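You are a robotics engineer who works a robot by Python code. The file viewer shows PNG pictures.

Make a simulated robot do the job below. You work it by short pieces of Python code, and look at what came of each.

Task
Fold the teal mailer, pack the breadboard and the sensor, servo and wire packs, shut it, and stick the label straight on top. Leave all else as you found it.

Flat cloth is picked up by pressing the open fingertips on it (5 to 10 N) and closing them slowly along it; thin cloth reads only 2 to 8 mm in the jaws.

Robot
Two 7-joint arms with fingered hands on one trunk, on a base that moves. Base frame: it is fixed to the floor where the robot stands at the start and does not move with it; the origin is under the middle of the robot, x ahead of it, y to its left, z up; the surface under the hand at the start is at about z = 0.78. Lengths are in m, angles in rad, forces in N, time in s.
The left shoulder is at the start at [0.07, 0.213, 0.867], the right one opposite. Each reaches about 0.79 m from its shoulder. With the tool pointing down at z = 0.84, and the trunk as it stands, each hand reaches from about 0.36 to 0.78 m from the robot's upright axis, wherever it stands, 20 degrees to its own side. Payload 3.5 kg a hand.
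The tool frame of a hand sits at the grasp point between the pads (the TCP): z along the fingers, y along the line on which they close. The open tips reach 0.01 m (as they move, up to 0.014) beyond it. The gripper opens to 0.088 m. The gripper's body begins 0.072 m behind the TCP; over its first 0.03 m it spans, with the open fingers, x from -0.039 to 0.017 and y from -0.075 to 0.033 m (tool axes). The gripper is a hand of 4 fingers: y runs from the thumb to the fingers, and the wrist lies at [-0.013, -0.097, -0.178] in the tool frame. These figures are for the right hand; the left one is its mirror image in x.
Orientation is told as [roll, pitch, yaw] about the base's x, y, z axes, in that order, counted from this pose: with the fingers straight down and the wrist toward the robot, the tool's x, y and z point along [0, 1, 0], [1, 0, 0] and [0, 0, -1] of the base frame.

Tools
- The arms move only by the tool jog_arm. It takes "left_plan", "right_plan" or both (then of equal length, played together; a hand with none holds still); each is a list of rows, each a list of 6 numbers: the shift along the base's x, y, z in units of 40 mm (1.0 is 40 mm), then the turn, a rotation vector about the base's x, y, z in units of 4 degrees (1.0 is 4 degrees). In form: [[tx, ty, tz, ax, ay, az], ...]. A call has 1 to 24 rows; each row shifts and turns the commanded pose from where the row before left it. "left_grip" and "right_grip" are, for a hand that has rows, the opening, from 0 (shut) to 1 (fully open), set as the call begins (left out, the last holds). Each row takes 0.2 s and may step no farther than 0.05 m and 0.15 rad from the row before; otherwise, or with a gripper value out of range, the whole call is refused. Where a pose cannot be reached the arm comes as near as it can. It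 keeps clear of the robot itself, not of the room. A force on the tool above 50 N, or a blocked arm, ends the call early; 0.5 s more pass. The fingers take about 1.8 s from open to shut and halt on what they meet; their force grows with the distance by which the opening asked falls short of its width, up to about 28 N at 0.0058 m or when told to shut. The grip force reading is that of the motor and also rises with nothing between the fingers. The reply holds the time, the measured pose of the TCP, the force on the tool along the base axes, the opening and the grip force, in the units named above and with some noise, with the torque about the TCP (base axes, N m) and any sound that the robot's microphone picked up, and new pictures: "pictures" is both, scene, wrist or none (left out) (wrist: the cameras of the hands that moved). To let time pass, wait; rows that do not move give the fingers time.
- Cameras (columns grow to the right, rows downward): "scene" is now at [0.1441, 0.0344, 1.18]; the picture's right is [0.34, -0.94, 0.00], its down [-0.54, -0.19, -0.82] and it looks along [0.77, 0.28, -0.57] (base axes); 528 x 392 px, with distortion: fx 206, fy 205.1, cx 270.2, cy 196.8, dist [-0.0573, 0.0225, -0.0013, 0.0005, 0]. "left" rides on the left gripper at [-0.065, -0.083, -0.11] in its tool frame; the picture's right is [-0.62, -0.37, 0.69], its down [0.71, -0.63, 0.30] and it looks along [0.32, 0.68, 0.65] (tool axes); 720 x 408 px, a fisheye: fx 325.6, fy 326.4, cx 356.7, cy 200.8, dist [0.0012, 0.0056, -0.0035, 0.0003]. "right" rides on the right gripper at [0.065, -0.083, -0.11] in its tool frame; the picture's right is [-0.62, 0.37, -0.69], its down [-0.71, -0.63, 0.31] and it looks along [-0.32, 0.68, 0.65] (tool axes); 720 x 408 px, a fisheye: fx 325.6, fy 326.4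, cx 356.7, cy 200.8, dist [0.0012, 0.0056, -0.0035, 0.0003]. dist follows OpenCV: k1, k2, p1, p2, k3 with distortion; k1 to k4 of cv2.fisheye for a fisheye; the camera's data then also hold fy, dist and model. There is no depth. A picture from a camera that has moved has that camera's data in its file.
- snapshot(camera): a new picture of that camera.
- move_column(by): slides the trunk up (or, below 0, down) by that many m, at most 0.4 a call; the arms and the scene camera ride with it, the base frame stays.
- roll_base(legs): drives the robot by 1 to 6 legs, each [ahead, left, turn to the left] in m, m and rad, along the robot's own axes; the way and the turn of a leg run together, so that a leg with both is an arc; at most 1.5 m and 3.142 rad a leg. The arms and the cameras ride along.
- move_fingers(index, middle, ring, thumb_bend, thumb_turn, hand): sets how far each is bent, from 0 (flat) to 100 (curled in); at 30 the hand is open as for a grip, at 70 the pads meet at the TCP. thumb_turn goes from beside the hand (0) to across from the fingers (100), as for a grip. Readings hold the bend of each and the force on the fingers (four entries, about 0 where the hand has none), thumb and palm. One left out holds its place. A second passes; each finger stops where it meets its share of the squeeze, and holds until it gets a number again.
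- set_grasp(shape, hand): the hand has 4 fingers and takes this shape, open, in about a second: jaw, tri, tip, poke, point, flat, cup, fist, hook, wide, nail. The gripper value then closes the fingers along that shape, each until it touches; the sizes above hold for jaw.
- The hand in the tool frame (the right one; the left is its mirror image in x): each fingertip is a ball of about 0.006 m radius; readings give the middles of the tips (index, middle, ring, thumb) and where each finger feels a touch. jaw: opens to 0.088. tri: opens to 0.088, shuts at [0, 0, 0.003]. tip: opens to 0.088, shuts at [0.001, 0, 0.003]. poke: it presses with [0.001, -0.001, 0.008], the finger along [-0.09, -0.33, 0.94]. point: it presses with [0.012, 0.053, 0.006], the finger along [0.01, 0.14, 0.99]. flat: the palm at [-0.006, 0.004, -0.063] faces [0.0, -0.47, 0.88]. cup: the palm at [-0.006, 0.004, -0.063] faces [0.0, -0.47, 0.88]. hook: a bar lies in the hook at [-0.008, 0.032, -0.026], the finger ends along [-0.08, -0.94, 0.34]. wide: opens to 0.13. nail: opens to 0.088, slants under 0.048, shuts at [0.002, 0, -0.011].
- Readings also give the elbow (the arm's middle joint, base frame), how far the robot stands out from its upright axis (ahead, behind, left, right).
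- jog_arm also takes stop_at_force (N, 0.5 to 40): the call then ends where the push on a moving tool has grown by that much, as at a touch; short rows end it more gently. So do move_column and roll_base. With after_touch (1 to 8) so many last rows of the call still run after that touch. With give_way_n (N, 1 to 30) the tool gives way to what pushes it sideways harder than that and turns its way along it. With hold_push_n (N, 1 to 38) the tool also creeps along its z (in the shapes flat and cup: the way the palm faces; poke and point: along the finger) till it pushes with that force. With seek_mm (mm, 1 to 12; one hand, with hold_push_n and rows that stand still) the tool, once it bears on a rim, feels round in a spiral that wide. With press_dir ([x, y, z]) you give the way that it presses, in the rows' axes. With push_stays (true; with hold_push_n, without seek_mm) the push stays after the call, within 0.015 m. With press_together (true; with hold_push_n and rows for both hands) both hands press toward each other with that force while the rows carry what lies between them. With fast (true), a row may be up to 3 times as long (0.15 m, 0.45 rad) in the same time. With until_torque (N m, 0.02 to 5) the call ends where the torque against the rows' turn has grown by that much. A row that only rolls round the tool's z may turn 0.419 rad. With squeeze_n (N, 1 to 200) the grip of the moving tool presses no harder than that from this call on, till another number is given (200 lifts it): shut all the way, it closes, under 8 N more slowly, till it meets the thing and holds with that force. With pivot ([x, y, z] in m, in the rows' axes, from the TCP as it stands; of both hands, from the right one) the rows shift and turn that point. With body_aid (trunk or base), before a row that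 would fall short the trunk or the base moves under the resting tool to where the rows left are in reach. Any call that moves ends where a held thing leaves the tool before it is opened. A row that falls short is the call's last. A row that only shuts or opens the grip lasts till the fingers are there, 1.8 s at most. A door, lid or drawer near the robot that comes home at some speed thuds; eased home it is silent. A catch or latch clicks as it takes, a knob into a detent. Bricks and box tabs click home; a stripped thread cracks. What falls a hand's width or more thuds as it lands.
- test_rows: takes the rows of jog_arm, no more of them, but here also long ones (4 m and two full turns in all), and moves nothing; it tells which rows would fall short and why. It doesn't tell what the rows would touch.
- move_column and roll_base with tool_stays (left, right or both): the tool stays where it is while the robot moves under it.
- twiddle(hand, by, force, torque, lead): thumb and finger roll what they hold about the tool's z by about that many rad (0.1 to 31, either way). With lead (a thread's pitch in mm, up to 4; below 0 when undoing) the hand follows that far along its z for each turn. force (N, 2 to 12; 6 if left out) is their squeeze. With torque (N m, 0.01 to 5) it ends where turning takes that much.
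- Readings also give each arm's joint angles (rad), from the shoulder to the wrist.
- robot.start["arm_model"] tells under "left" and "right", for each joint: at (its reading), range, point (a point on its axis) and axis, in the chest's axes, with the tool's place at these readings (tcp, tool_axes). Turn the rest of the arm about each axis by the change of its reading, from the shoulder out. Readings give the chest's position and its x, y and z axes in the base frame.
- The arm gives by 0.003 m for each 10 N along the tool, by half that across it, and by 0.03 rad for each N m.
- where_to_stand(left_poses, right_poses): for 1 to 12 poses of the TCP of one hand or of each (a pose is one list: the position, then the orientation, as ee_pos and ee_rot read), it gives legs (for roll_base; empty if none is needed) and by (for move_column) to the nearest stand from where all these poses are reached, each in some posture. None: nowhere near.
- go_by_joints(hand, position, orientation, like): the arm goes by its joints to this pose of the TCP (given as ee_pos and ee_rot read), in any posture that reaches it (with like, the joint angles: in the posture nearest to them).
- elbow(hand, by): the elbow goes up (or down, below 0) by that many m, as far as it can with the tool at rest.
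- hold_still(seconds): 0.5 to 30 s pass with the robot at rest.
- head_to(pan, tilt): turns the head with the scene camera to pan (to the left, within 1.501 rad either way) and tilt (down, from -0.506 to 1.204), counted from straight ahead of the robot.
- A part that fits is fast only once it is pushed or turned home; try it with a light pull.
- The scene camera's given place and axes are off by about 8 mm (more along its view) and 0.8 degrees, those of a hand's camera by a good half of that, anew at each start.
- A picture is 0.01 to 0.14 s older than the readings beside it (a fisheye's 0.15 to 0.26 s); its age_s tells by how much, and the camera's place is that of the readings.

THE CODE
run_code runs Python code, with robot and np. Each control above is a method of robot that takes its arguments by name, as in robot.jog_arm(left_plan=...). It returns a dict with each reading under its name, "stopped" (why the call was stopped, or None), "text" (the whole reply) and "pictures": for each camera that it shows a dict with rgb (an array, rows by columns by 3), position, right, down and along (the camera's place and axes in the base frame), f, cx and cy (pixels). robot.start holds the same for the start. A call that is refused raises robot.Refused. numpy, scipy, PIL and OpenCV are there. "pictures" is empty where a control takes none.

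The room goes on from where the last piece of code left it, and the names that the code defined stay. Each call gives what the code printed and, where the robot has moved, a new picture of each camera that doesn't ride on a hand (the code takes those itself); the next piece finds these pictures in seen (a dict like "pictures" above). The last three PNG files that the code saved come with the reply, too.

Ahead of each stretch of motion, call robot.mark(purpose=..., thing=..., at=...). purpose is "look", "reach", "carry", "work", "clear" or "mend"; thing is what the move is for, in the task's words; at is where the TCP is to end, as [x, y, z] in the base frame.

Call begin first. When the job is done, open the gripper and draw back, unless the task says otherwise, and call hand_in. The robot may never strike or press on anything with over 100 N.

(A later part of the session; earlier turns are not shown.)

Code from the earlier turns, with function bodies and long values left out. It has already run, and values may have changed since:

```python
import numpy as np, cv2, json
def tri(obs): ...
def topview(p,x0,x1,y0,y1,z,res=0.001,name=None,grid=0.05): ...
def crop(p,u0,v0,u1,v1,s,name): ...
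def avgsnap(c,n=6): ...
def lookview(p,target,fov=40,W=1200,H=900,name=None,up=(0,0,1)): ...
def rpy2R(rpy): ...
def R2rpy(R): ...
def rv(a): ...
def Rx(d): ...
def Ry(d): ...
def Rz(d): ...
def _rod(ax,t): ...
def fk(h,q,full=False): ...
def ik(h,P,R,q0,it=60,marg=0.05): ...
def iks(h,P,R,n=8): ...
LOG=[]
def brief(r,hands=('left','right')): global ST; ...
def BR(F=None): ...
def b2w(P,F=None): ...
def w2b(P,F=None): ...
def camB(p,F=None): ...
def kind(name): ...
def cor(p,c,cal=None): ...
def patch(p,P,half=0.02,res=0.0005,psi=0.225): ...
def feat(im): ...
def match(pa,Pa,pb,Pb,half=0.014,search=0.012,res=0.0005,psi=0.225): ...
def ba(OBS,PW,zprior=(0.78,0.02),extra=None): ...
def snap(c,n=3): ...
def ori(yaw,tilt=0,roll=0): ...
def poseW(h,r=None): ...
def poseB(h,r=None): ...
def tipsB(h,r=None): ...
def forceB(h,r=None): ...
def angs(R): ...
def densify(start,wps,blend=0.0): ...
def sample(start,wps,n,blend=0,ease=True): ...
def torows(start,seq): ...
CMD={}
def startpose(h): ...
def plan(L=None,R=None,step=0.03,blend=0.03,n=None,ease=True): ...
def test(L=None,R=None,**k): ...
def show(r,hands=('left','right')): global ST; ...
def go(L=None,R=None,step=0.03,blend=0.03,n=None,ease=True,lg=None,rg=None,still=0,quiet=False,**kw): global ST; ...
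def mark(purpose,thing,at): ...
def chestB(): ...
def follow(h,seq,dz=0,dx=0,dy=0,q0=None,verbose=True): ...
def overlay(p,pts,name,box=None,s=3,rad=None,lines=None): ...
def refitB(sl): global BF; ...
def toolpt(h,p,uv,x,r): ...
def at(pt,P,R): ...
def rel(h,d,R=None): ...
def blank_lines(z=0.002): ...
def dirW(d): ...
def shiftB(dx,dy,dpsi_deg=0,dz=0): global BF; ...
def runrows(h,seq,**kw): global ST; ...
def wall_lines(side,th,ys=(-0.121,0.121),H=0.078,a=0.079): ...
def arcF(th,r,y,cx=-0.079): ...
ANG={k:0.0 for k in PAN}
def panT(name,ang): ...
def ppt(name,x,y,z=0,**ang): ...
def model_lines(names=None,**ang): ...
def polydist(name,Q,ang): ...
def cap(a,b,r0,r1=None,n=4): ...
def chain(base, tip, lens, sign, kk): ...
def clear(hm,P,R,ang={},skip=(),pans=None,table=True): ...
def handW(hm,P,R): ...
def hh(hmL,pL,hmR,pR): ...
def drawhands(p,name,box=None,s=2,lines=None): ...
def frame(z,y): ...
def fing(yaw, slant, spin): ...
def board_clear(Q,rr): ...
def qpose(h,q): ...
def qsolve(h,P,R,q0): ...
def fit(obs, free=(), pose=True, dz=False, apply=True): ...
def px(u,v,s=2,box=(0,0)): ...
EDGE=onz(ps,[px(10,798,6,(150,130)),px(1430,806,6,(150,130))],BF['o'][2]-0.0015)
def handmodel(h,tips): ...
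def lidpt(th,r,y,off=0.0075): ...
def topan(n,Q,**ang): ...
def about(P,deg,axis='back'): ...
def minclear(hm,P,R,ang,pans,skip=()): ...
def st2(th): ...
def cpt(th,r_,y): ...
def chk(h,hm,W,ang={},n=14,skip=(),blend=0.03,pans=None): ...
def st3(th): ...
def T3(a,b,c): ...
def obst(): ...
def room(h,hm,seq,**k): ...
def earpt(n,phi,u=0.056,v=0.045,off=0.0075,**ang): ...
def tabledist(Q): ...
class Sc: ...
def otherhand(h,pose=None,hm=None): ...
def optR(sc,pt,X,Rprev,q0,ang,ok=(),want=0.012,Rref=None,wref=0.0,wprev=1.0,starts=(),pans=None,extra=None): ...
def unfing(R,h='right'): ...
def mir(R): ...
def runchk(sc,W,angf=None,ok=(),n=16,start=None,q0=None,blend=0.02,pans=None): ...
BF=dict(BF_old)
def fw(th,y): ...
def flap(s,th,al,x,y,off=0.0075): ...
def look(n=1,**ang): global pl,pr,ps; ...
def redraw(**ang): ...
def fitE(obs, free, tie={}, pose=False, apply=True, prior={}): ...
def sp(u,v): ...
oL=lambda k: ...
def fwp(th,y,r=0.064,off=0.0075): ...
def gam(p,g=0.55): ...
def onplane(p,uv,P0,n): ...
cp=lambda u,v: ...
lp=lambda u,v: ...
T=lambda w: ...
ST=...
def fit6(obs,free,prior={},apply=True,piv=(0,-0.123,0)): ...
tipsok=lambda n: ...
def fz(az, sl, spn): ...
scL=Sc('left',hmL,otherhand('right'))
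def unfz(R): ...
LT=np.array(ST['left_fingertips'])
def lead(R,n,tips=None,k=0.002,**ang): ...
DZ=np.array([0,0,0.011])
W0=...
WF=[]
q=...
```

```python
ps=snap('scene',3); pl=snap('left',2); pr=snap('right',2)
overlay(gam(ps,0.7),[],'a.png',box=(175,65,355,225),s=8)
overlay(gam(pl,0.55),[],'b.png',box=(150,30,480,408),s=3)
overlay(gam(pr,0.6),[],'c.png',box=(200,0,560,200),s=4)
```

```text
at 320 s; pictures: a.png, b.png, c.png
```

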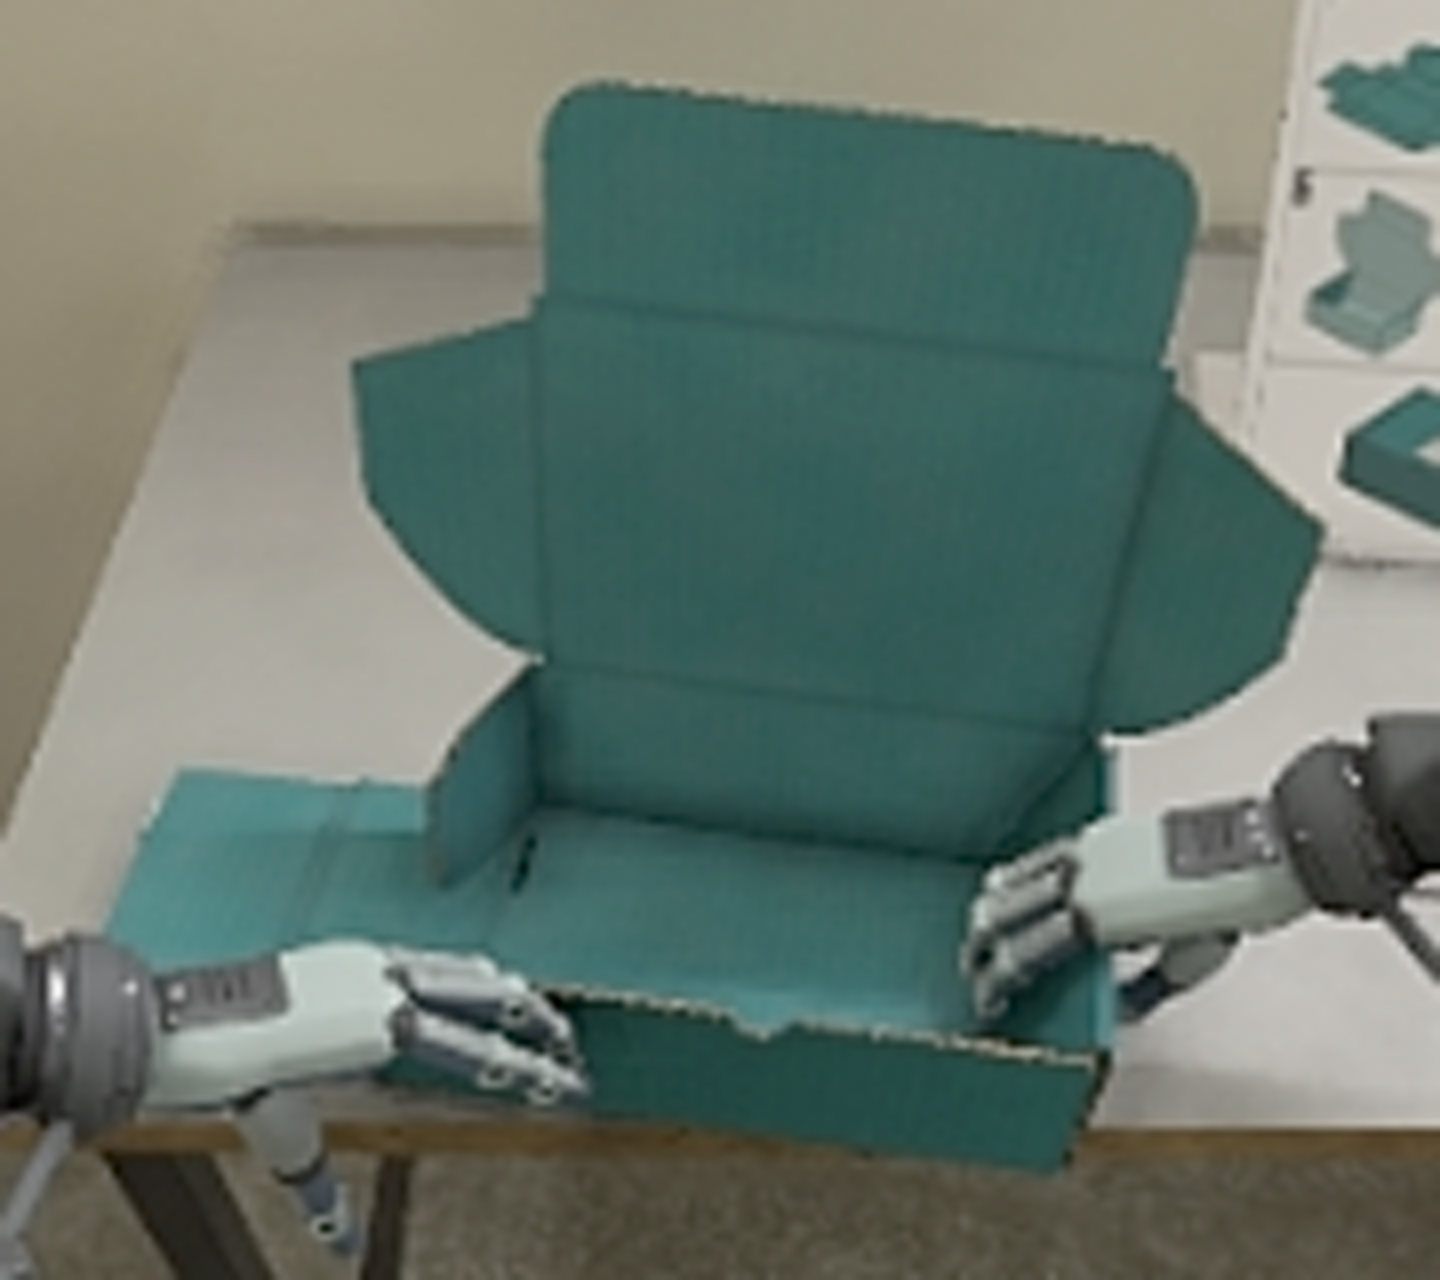

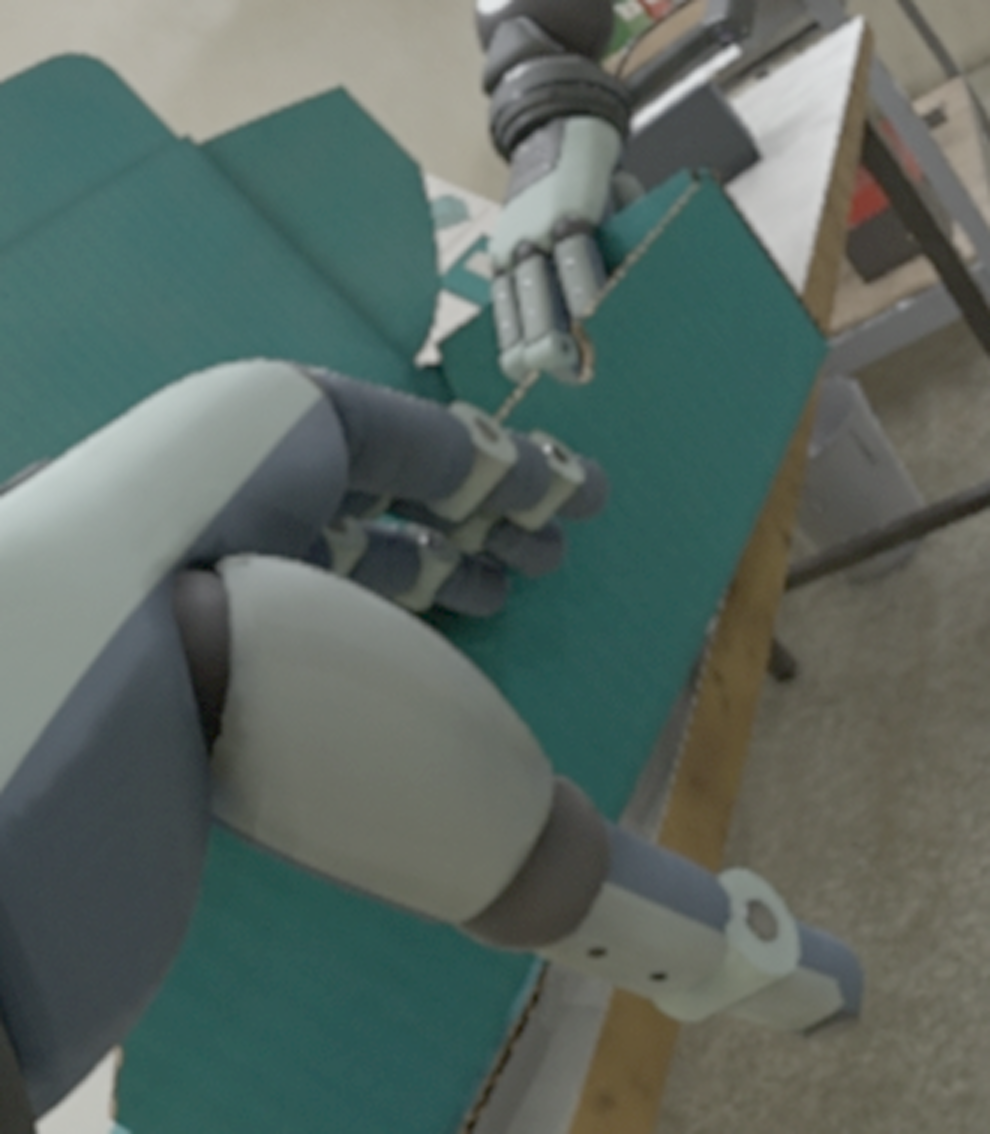

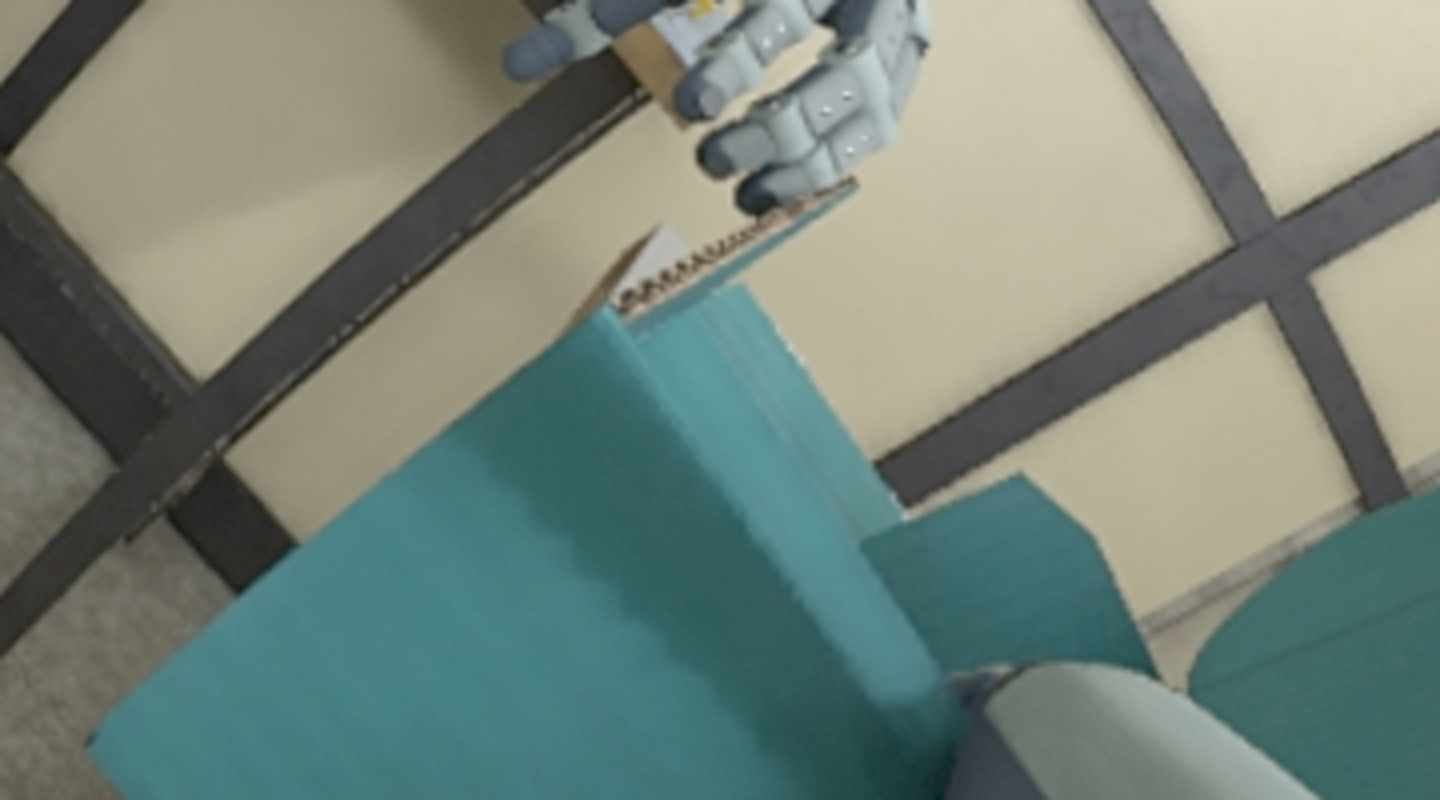

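```python
A=lambda u,v:px(u,v,8,(175,65)); B_=lambda u,v:px(u,v,3,(150,30)); C=lambda u,v:px(u,v,4,(200,0))
BFold=dict(BF); ANGold=dict(ANG)
obs=[(ps,'lid',(0.31,0.113),A(534,297)),(ps,'lid',(0.31,-0.113),A(1175,370)),(ps,'back',(0.157,0.121),A(531,662)),
(ps,'wingL',(0.281,0.181),A(353,362)),(ps,'wingR',(0.281,-0.181),A(1325,527)),(ps,'base',(0.079,0.121),A(533,808)),
(ps,'inL',(0.073,0.284),A(181,770)),(ps,'outL',(0.08,0.202),A(362,779)),(ps,'front',(-0.157,-0.121),A(1095,1060)),(ps,'base',(-0.079,-0.123,-0.002),A(1066,1168)),
(ps,'front',(-0.157,0.0),A(765,1018)),(ps,'bearL',(0.082,0.194),A(440,886)),(ps,'bearL',(0.151,0.172),A(453,750)),
(pl,'front',(-0.157,-0.121),B_(700,183)),(pl,'base',(-0.080,-0.123,-0.002),B_(828,345)),(pl,'lid',(0.31,-0.113),B_(188,136)),(pl,'wingR',(0.281,-0.181),B_(343,87)),(pl,'front',(-0.157,0.0),B_(568,338)),
(pr,'base',(-0.080,-0.124,-0.002),C(90,745)),(pr,'outR',(-0.08,-0.202),C(605,308)),(pr,'bearL',(0.139,0.194),C(1022,472)),(pr,'bearL',(0.151,0.172),C(1095,540)),
(pr,'base',(0.080,-0.124,-0.002),px(818,764)),(pr,'lid',(0.31,0.113),px(1228,254)),(pr,'wingL',(0.281,0.181),px(1141,236))]
ANG['bearL']=68
fit6(obs,['front','back','lid','wingL','wingR','bearL','outR','outL'],prior={'outL':(0,1),'lid':(0,2)})
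redraw()
print(poseB('left')[0],poseB('right')[0],angs(poseB('right')[1])); print(tipsB('right')); print(tipsB('left')); print(w2b(EDGE))
```

```text
shift [ 0.0393 -0.0077] turn -17.34 roll 2.52 pitch -1.00 {'front': 88.2, 'back': 82.3, 'lid': 1.1, 'wingL': 1.8, 'wingR': 28.0, 'bearL': 71.5, 'outR': 91.2, 'outL': -0.6} res [-0.6 -0.9  0.4 -0.3 -0.6 -1.4 -0.7 -1.4  1.4 -1.5  0.1 -1.4 -0.  -0.8 -0.3 -0.6  0.4  0.7 -0.7  0.7 -0.9  0.1  0.4  0.1  0.9 -2.9  2.  -5.4 -0.2  0.1 -1.6
 -2.9 -3.3 -2.3 -4.3  0.2 -2.3  1.9  0.6  1.1  0.6  1.4 -1.  -2.  -3.2 -2.3 -2.6  0.7 -0.1 -0.2 -2.  -0.6  0.6]
[-0.136   0.0968  0.0542] [-0.0129 -0.124   0.0158] [94.6 14.8 -1.2]
[[-0.0209 -0.0908  0.0217]
 [-0.0059 -0.0894  0.022 ]
 [ 0.0073 -0.089   0.0248]
 [-0.0125 -0.1319  0.0117]]
[[-0.1132  0.0564  0.0736]
 [-0.1017  0.0626  0.0701]
 [-0.0881  0.0694  0.0694]
 [-0.1622  0.1333  0.0328]]
[[-0.1147  0.3108 -0.0015]
 [-0.0313 -0.3234 -0.0015]]
at 320 s; pictures: a.png, b.png, c.png
```

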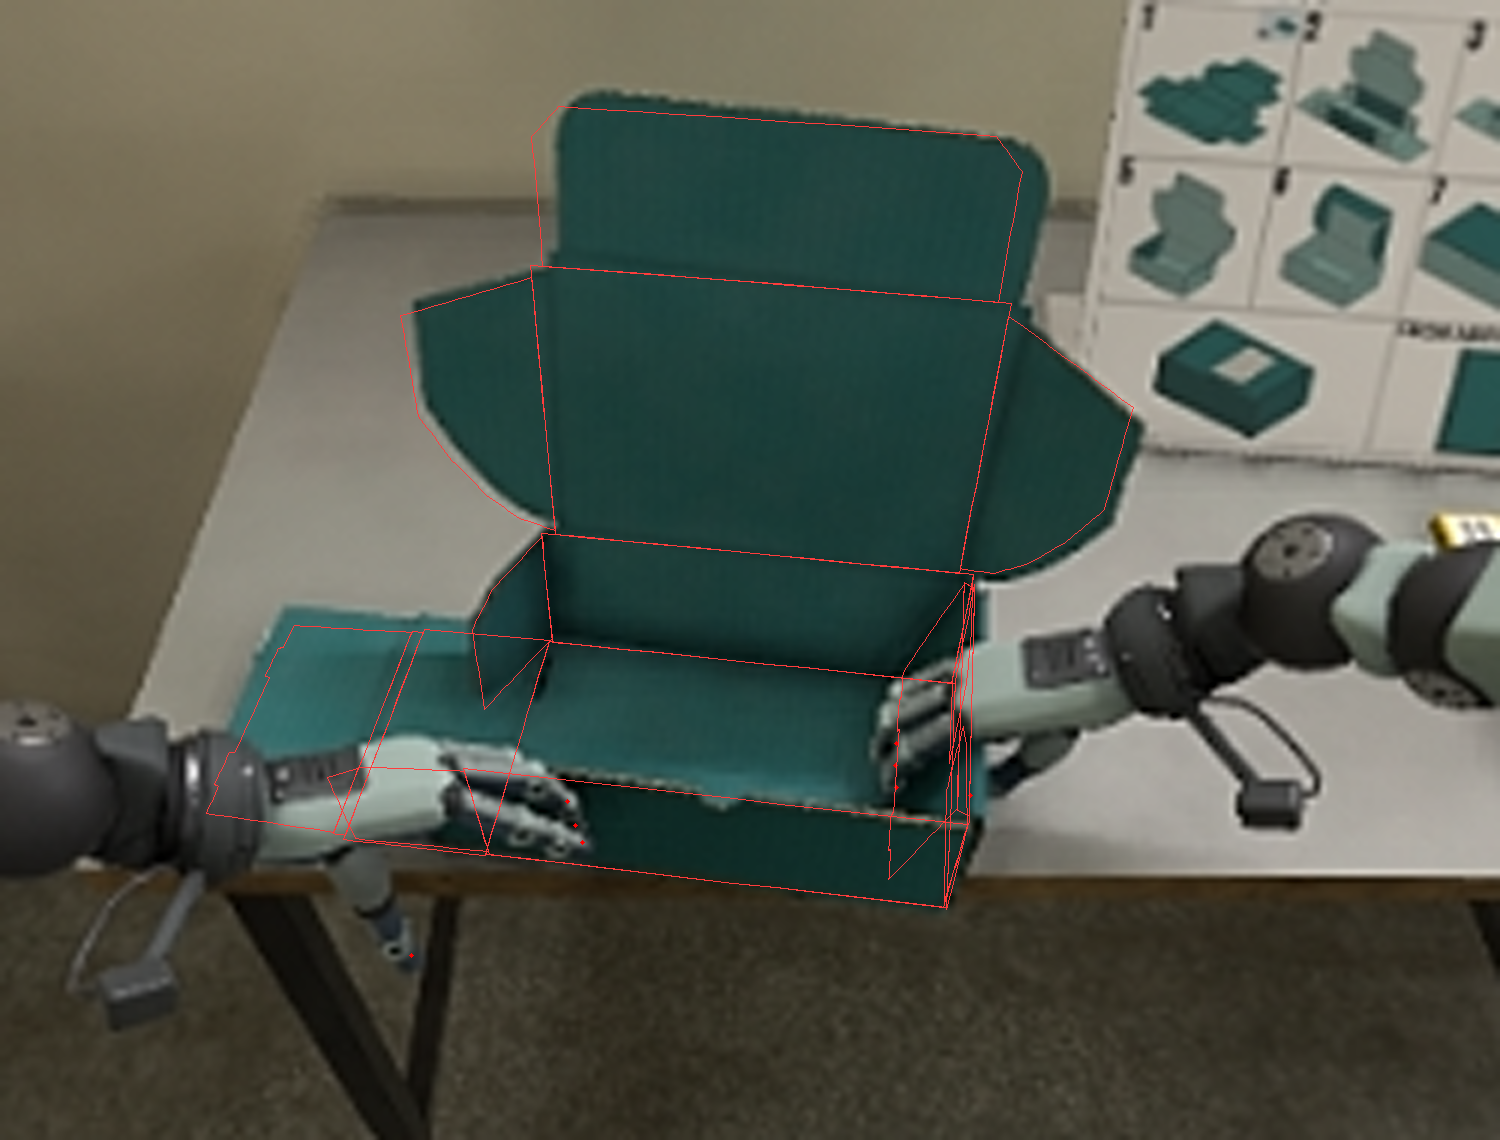

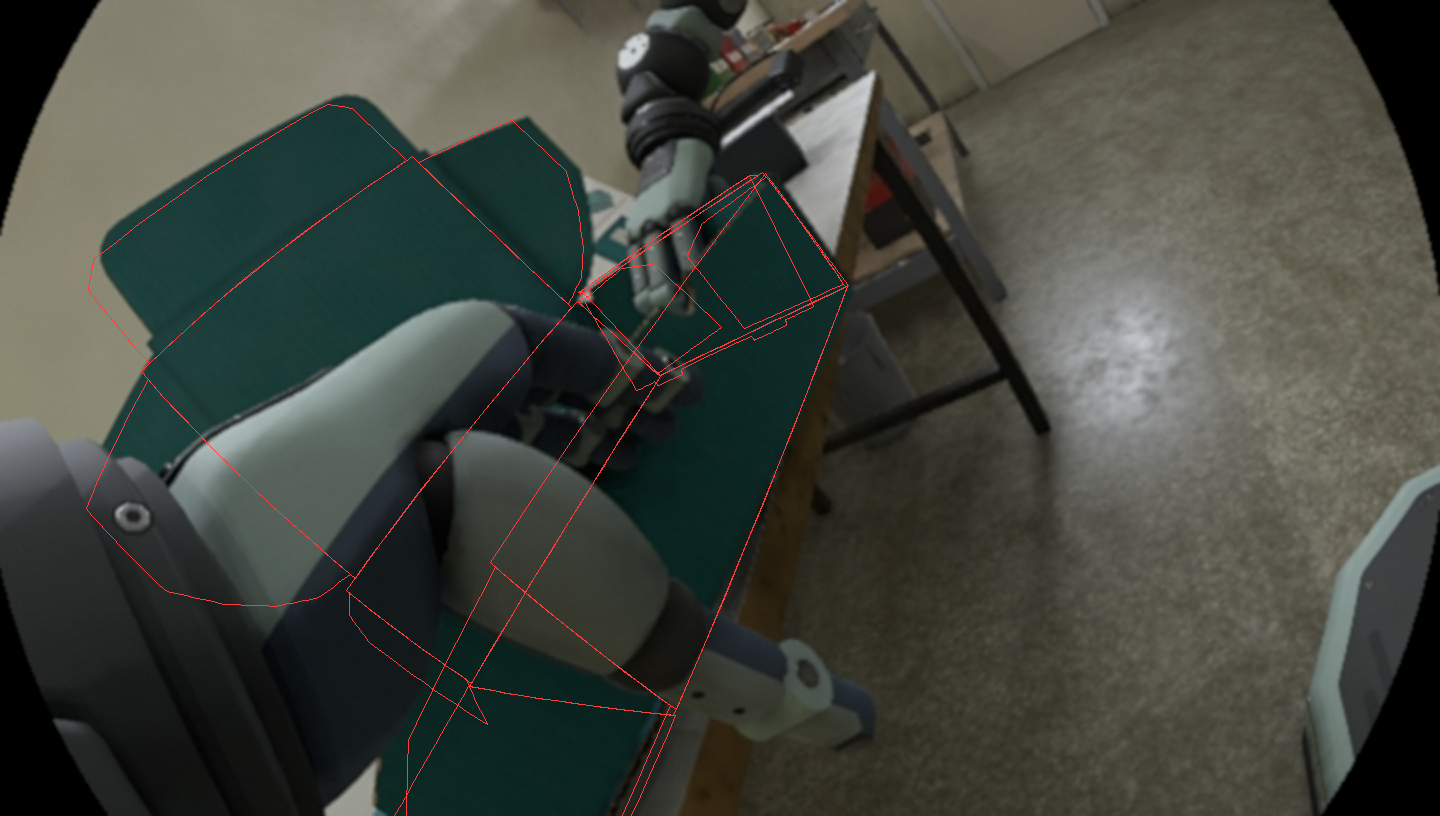

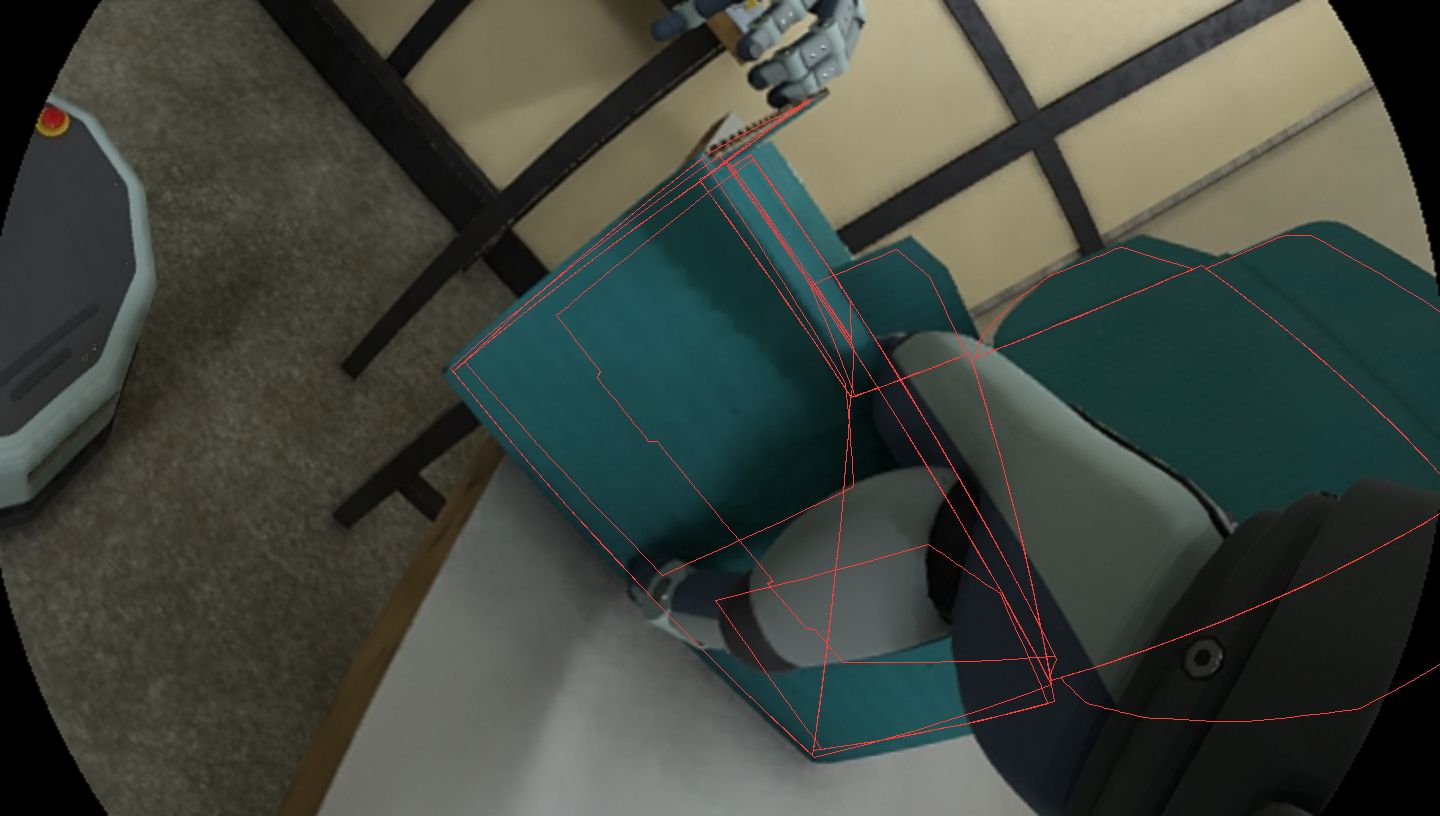

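```python
r=robot.hold_still(seconds=1.0); show(r); print(r['text'])
print(forceB('left'),forceB('right'))
for L_ in LOG[-6:]: print(L_['time_s'],np.array(L_['left_contact_force'])@BR(),L_.get('left_touch'),L_['left_finger forces'],L_['right_finger forces'])
```

```text
t=321.3 stopped=None
  left [-0.1368  0.0974  0.0539] [-54.3  24.1 -14.7] F [ 0.4 -0.1 -0.4] w 0.0878 ff [0.0, 0.0, 0.2, 0.0, 0.0, 0.1] elb [-0.38  0.42  0.31]
  right [-0.013  -0.1239  0.0158] [94.6 14.8 -1.3] F [ 1.4 -1.8 14.3] w 0.034 ff [0.7, 0.6, 0.2, 0.1, 5.6, 13.1] elb [-0.19 -0.36  0.35]
  >> right_touch: [[0.0046, 0.0305, 0.0036], [-0.0086, 0.0294, 0.0034], -, [-0.0007, -0.004, 0.003]]
time_s: 321.3
left_ee_pos: [0.3423, 0.6896, 0.8365]
left_ee_rot: [-0.257, -0.42, -0.852]
left_contact_force: [0.4, -0.1, -0.4]
left_mean force: [-0.38, 0.02, 0.0]
left_moment: [0.0, 0.0, 0.0]
left_width: 0.0878
left_finger_force: 0.1
left_shape: jaw
left_bend: [30.0, 30.0, 30.0, 30.0, 97.0]
left_finger forces: [0.0, 0.0, 0.2, 0.0, 0.0, 0.1]
left_fingertips: [[-0.0046, 0.05, 0.0024], [0.0089, 0.0501, 0.0028], [0.023, 0.0498, -0.0004], [0.0004, -0.0498, 0.0012]]
left_joint angles: [1.902, 1.044, 0.815, 2.011, 0.035, -0.342, -1.541]
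left_elbow: [0.0666, 0.9874, 1.0918]
right_ee_pos: [0.4869, 0.4812, 0.7984]
right_ee_rot: [-0.023, -0.259, 1.747]
right_contact_force: [1.6, -1.7, 14.3]
right_mean force: [1.56, -2.23, 14.58]
right_still pressing with: 15
right_moment: [-0.18, 0.05, -0.09]
right_width: 0.034
right_finger_force: 4.0
right_shape: jaw
right_bend: [43.0, 45.0, 46.0, 68.0, 100.0]
right_finger forces: [0.7, 0.6, 0.2, 0.1, 5.6, 13.1]
right_fingertips: [[0.0054, 0.0341, 0.0028], [-0.0097, 0.0344, 0.0029], [-0.0231, 0.0335, 0.0], [0.0003, -0.0087, 0.002]]
right_touch: [[0.0046, 0.0305, 0.0036], [-0.0086, 0.0294, 0.0034], -, [-0.0007, -0.004, 0.003]]
right_joint angles: [1.948, 0.497, 0.356, 1.401, -0.496, -0.709, -1.511]
right_elbow: [0.3326, 0.2253, 1.1287]
trunk travel left (down, up): [-0.619, 0.221]
robot x, y, heading: [-0.0665, 0.4888, 0.224]
stands out: [0.58, 0.265, 0.534, 0.415]
chest position: [-0.0612, 0.4899, 1.0585]
chest axes: [[0.9757, 0.2192, -0.0018], [-0.2192, 0.9757, -0.0004], [0.0016, 0.0007, 1.0]]
head pan, tilt: [0.002, 0.948]
[ 0.3885 -0.1381 -0.4   ] [ 1.4288 -1.8462 14.3   ]
308.1 [-0.2119  0.9247  0.    ] None [0.1, 0.0, 0.1, 0.0, 0.1, 0.1] [0.1, 1.6, 7.6, 0.1, 5.0, 7.4]
311.4 [-0.122   0.8155  0.6   ] [[-0.0081, 0.053, 0.0061], None, None, None] [0.7, 0.0, 0.1, 0.1, 0.1, 0.0] [0.0, 1.5, 7.4, 0.0, 4.3, 8.4]
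311.4 [-0.122   0.8155  0.6   ] [[-0.0081, 0.053, 0.0061], None, None, None] [0.7, 0.0, 0.1, 0.1, 0.1, 0.0] [0.0, 1.5, 7.4, 0.0, 4.3, 8.4]
317.6 [-0.5972  0.0578  0.1   ] None [0.0, 0.0, 0.0, 0.0, 0.0, 0.0] [0.0, 1.3, 6.6, 0.0, 4.4, 8.7]
320.1 [0.2376 0.3789 0.3   ] None [0.1, 0.1, 0.2, 0.0, 0.1, 0.0] [0.8, 0.7, 0.1, 0.0, 5.7, 13.2]
321.3 [ 0.3885 -0.1381 -0.4   ] None [0.0, 0.0, 0.2, 0.0, 0.0, 0.1] [0.7, 0.6, 0.2, 0.1, 5.6, 13.1]
at 321 s; pictures: scene
```

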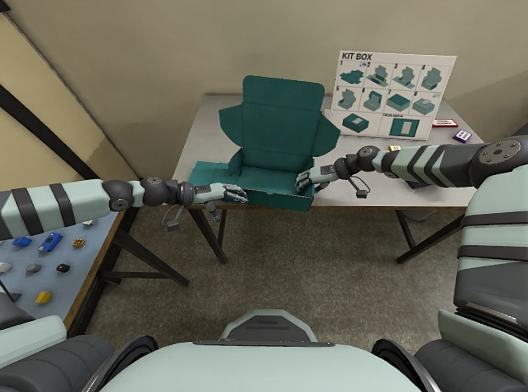

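```python
mark('work','teal mailer right wall',poseB('right')[0])
r=robot.jog_arm(right_plan=[[0.]*6]*12,right_grip=0.0,squeeze_n=200,hold_push_n=22,press_dir=[0,0,-1],push_stays=True); CMD.pop('right',None); show(r)
print(r['right_width'],r['right_finger_force'],r['right_bend']); print(tipsB('right'))
look(1)
```

```text
t=323.9 stopped=None
  left [-0.1373  0.097   0.0543] [-54.3  24.1 -14.7] F [0.3 0.9 0.3] w 0.0878 ff [0.0, 0.0, 0.0, 0.0, 0.0, 0.0] elb [-0.39  0.42  0.31]
  right [-0.0133 -0.1248  0.0131] [94.8 15.5 -1.5] F [-1.3 -6.8 21.5] w 0.0167 ff [10.1, 5.4, 0.9, 0.0, 21.9, 27.7] elb [-0.2  -0.36  0.34]
  >> right_touch: [[0.0048, 0.0211, 0.003], [-0.0091, 0.0196, 0.0029], [-0.0229, 0.0188, -0.0001], [0.0011, 0.008, -0.0009]]
  >> right joints allow a turn about the tool's z of: [5.585, -2.443]
0.0167 27.6 [54.0, 55.0, 55.0, 75.0, 100.0]
[[-0.0197 -0.1014  0.0169]
 [-0.0059 -0.1013  0.0166]
 [ 0.0075 -0.1005  0.0195]
 [-0.0148 -0.1209  0.0156]]
at 324 s; pictures: scene, a.png, b.png, c.png
```

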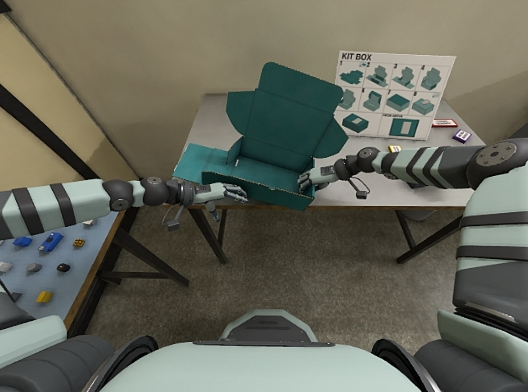

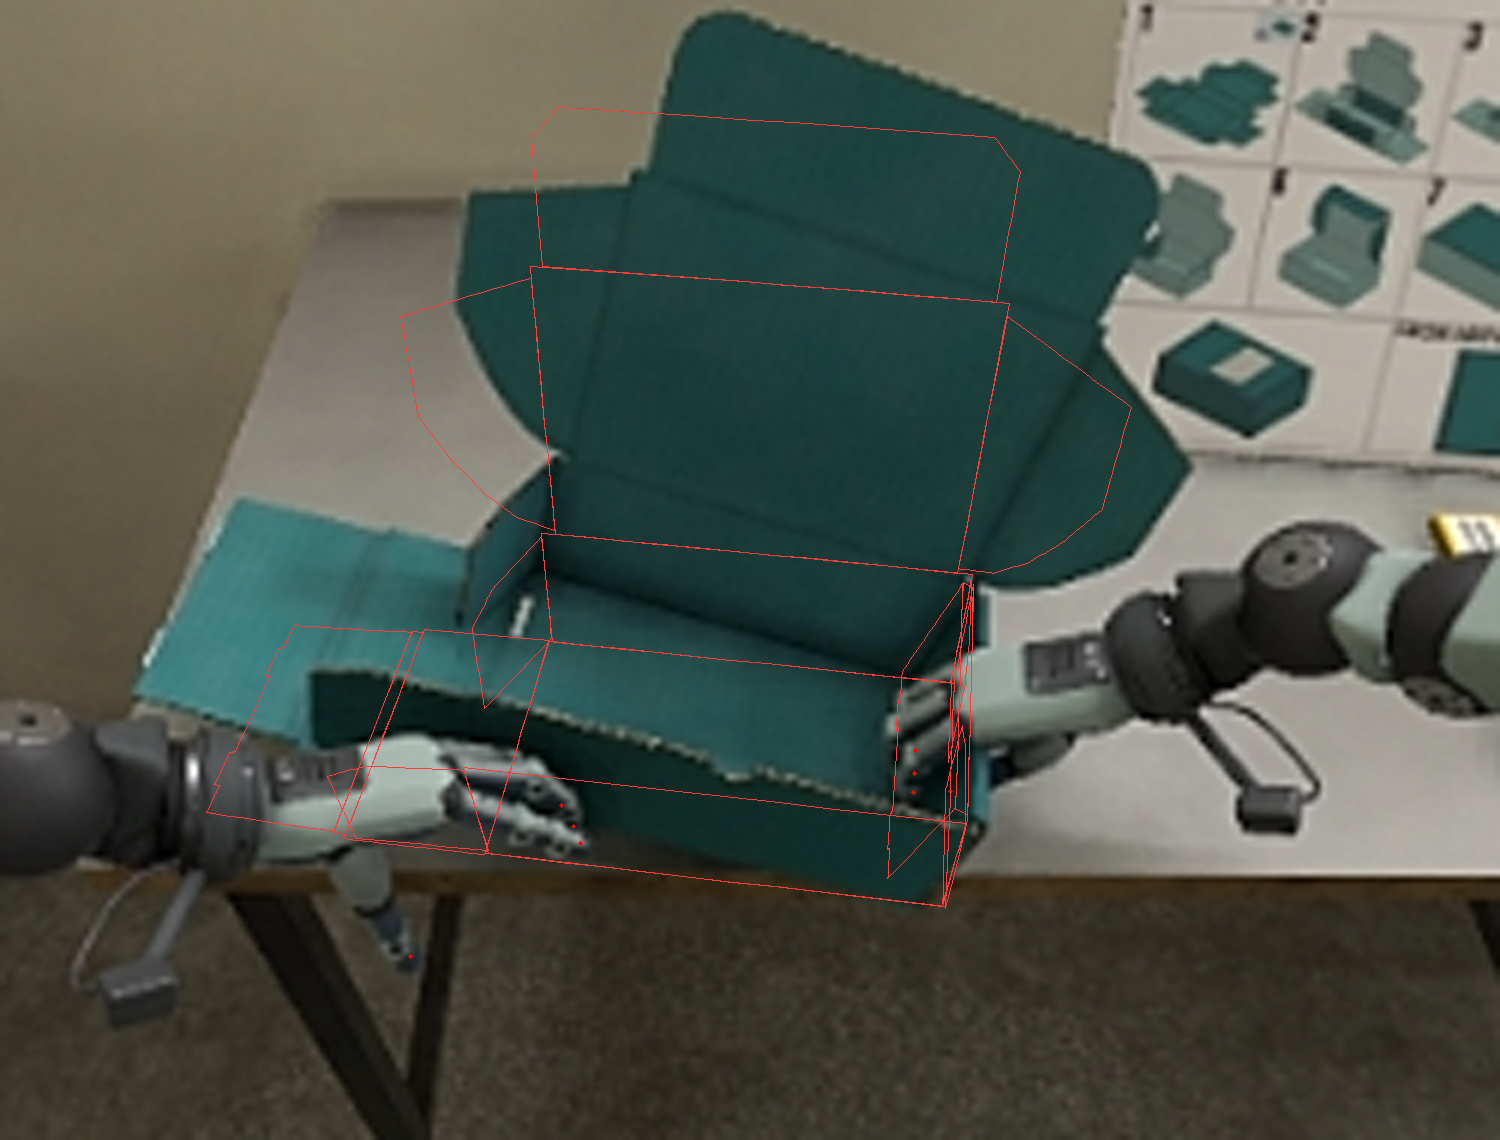

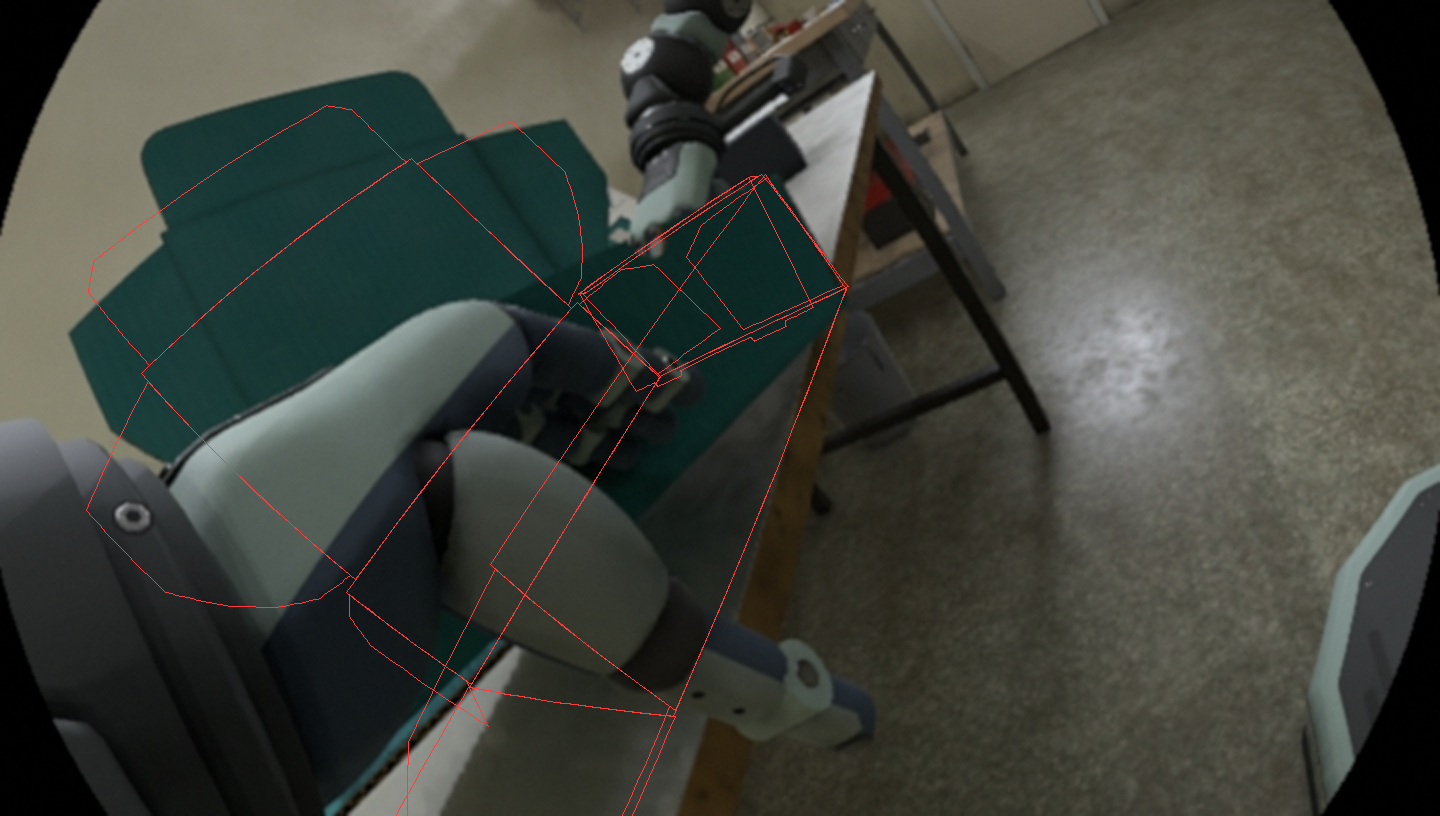

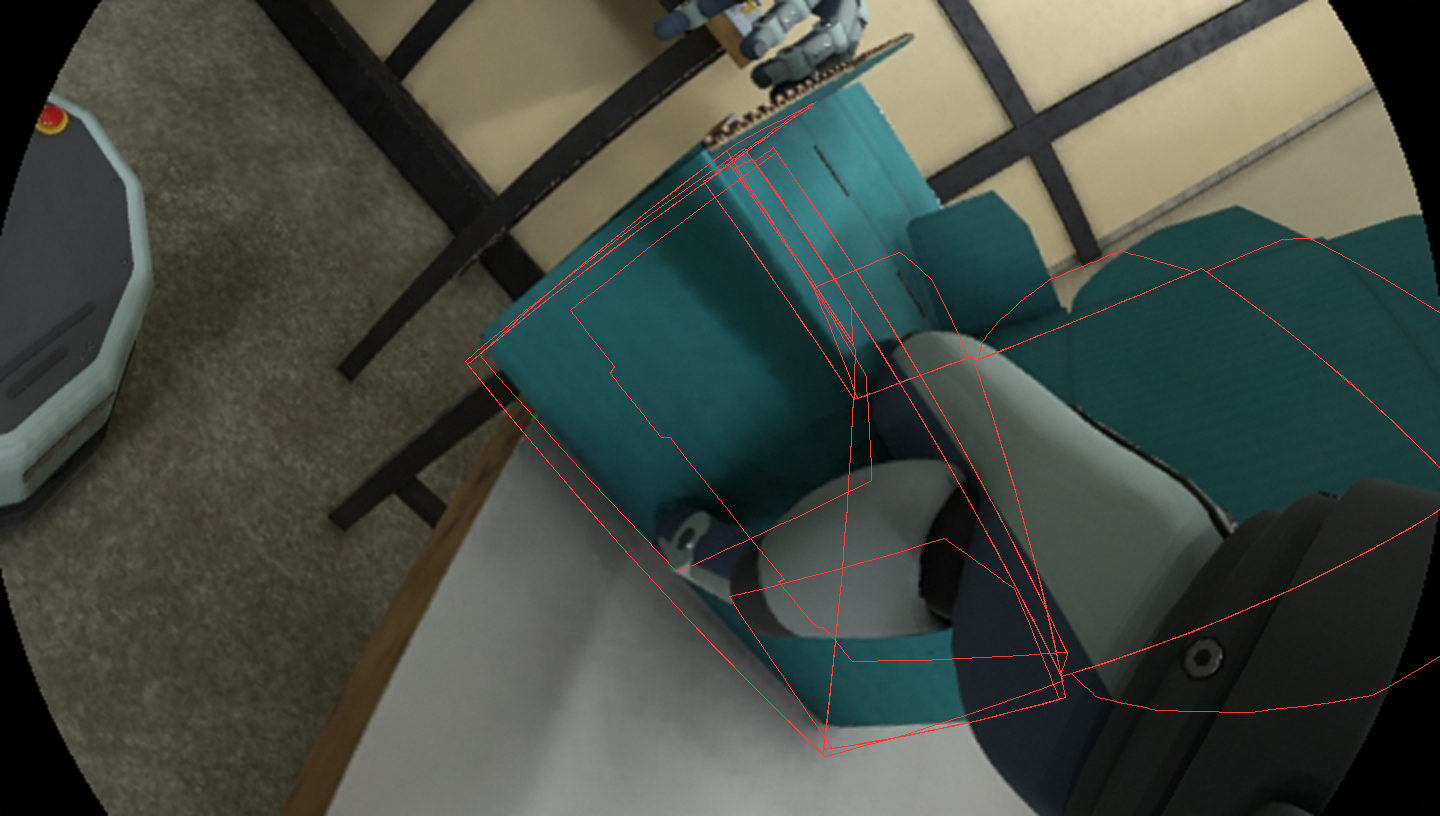

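```python
overlay(gam(ps,0.7),[],'a.png',box=(165,55,355,220),s=8)
overlay(gam(pl,0.55),[],'b.png',box=(0,0,480,408),s=3)
overlay(gam(pr,0.6),[],'c.png',box=(200,0,720,408),s=3)
print(r['text'])
```

```text
time_s: 323.9
left_ee_pos: [0.3419, 0.6891, 0.8369]
left_ee_rot: [-0.257, -0.42, -0.852]
left_contact_force: [0.2, 0.9, 0.3]
left_mean force: [0.04, 0.07, 0.07]
left_moment: [-0.01, 0.02, 0.01]
left_width: 0.0878
left_finger_force: 0.1
left_shape: jaw
left_bend: [30.0, 30.0, 30.0, 30.0, 97.0]
left_finger forces: [0.0, 0.0, 0.0, 0.0, 0.0, 0.0]
left_fingertips: [[-0.0046, 0.05, 0.0024], [0.0089, 0.0501, 0.0028], [0.023, 0.0498, -0.0004], [0.0004, -0.0498, 0.0012]]
left_joint angles: [1.901, 1.042, 0.815, 2.007, 0.033, -0.344, -1.541]
left_elbow: [0.0638, 0.9891, 1.092]
right_ee_pos: [0.4867, 0.4803, 0.7957]
right_ee_rot: [-0.026, -0.271, 1.751]
right_contact_force: [-0.6, -6.9, 21.5]
right_mean force: [0.03, -7.12, 20.43]
right_still pressing with: 22
right_moment: [0.07, 0.1, -0.01]
right_width: 0.0167
right_finger_force: 27.6
right_shape: jaw
right_bend: [54.0, 55.0, 55.0, 75.0, 100.0]
right_finger forces: [10.1, 5.4, 0.9, 0.0, 21.9, 27.7]
right_fingertips: [[0.0045, 0.024, 0.0026], [-0.0092, 0.0229, 0.003], [-0.0227, 0.0233, 0.0005], [0.0012, 0.0045, -0.0013]]
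right_touch: [[0.0048, 0.0211, 0.003], [-0.0091, 0.0196, 0.0029], [-0.0229, 0.0188, -0.0001], [0.0011, 0.008, -0.0009]]
right_joint angles: [1.929, 0.501, 0.361, 1.388, -0.508, -0.714, -1.517]
right_elbow: [0.3288, 0.2249, 1.1275]
right joints allow a turn about the tool's z of: [5.585, -2.443]
trunk travel left (down, up): [-0.619, 0.221]
robot x, y, heading: [-0.0665, 0.4889, 0.224]
stands out: [0.579, 0.265, 0.533, 0.416]
chest position: [-0.0624, 0.4898, 1.0585]
chest axes: [[0.9757, 0.2192, -0.0003], [-0.2192, 0.9757, 0.0002], [0.0004, -0.0002, 1.0]]
head pan, tilt: [0.002, 0.948]
at 324 s; pictures: a.png, b.png, c.png
```

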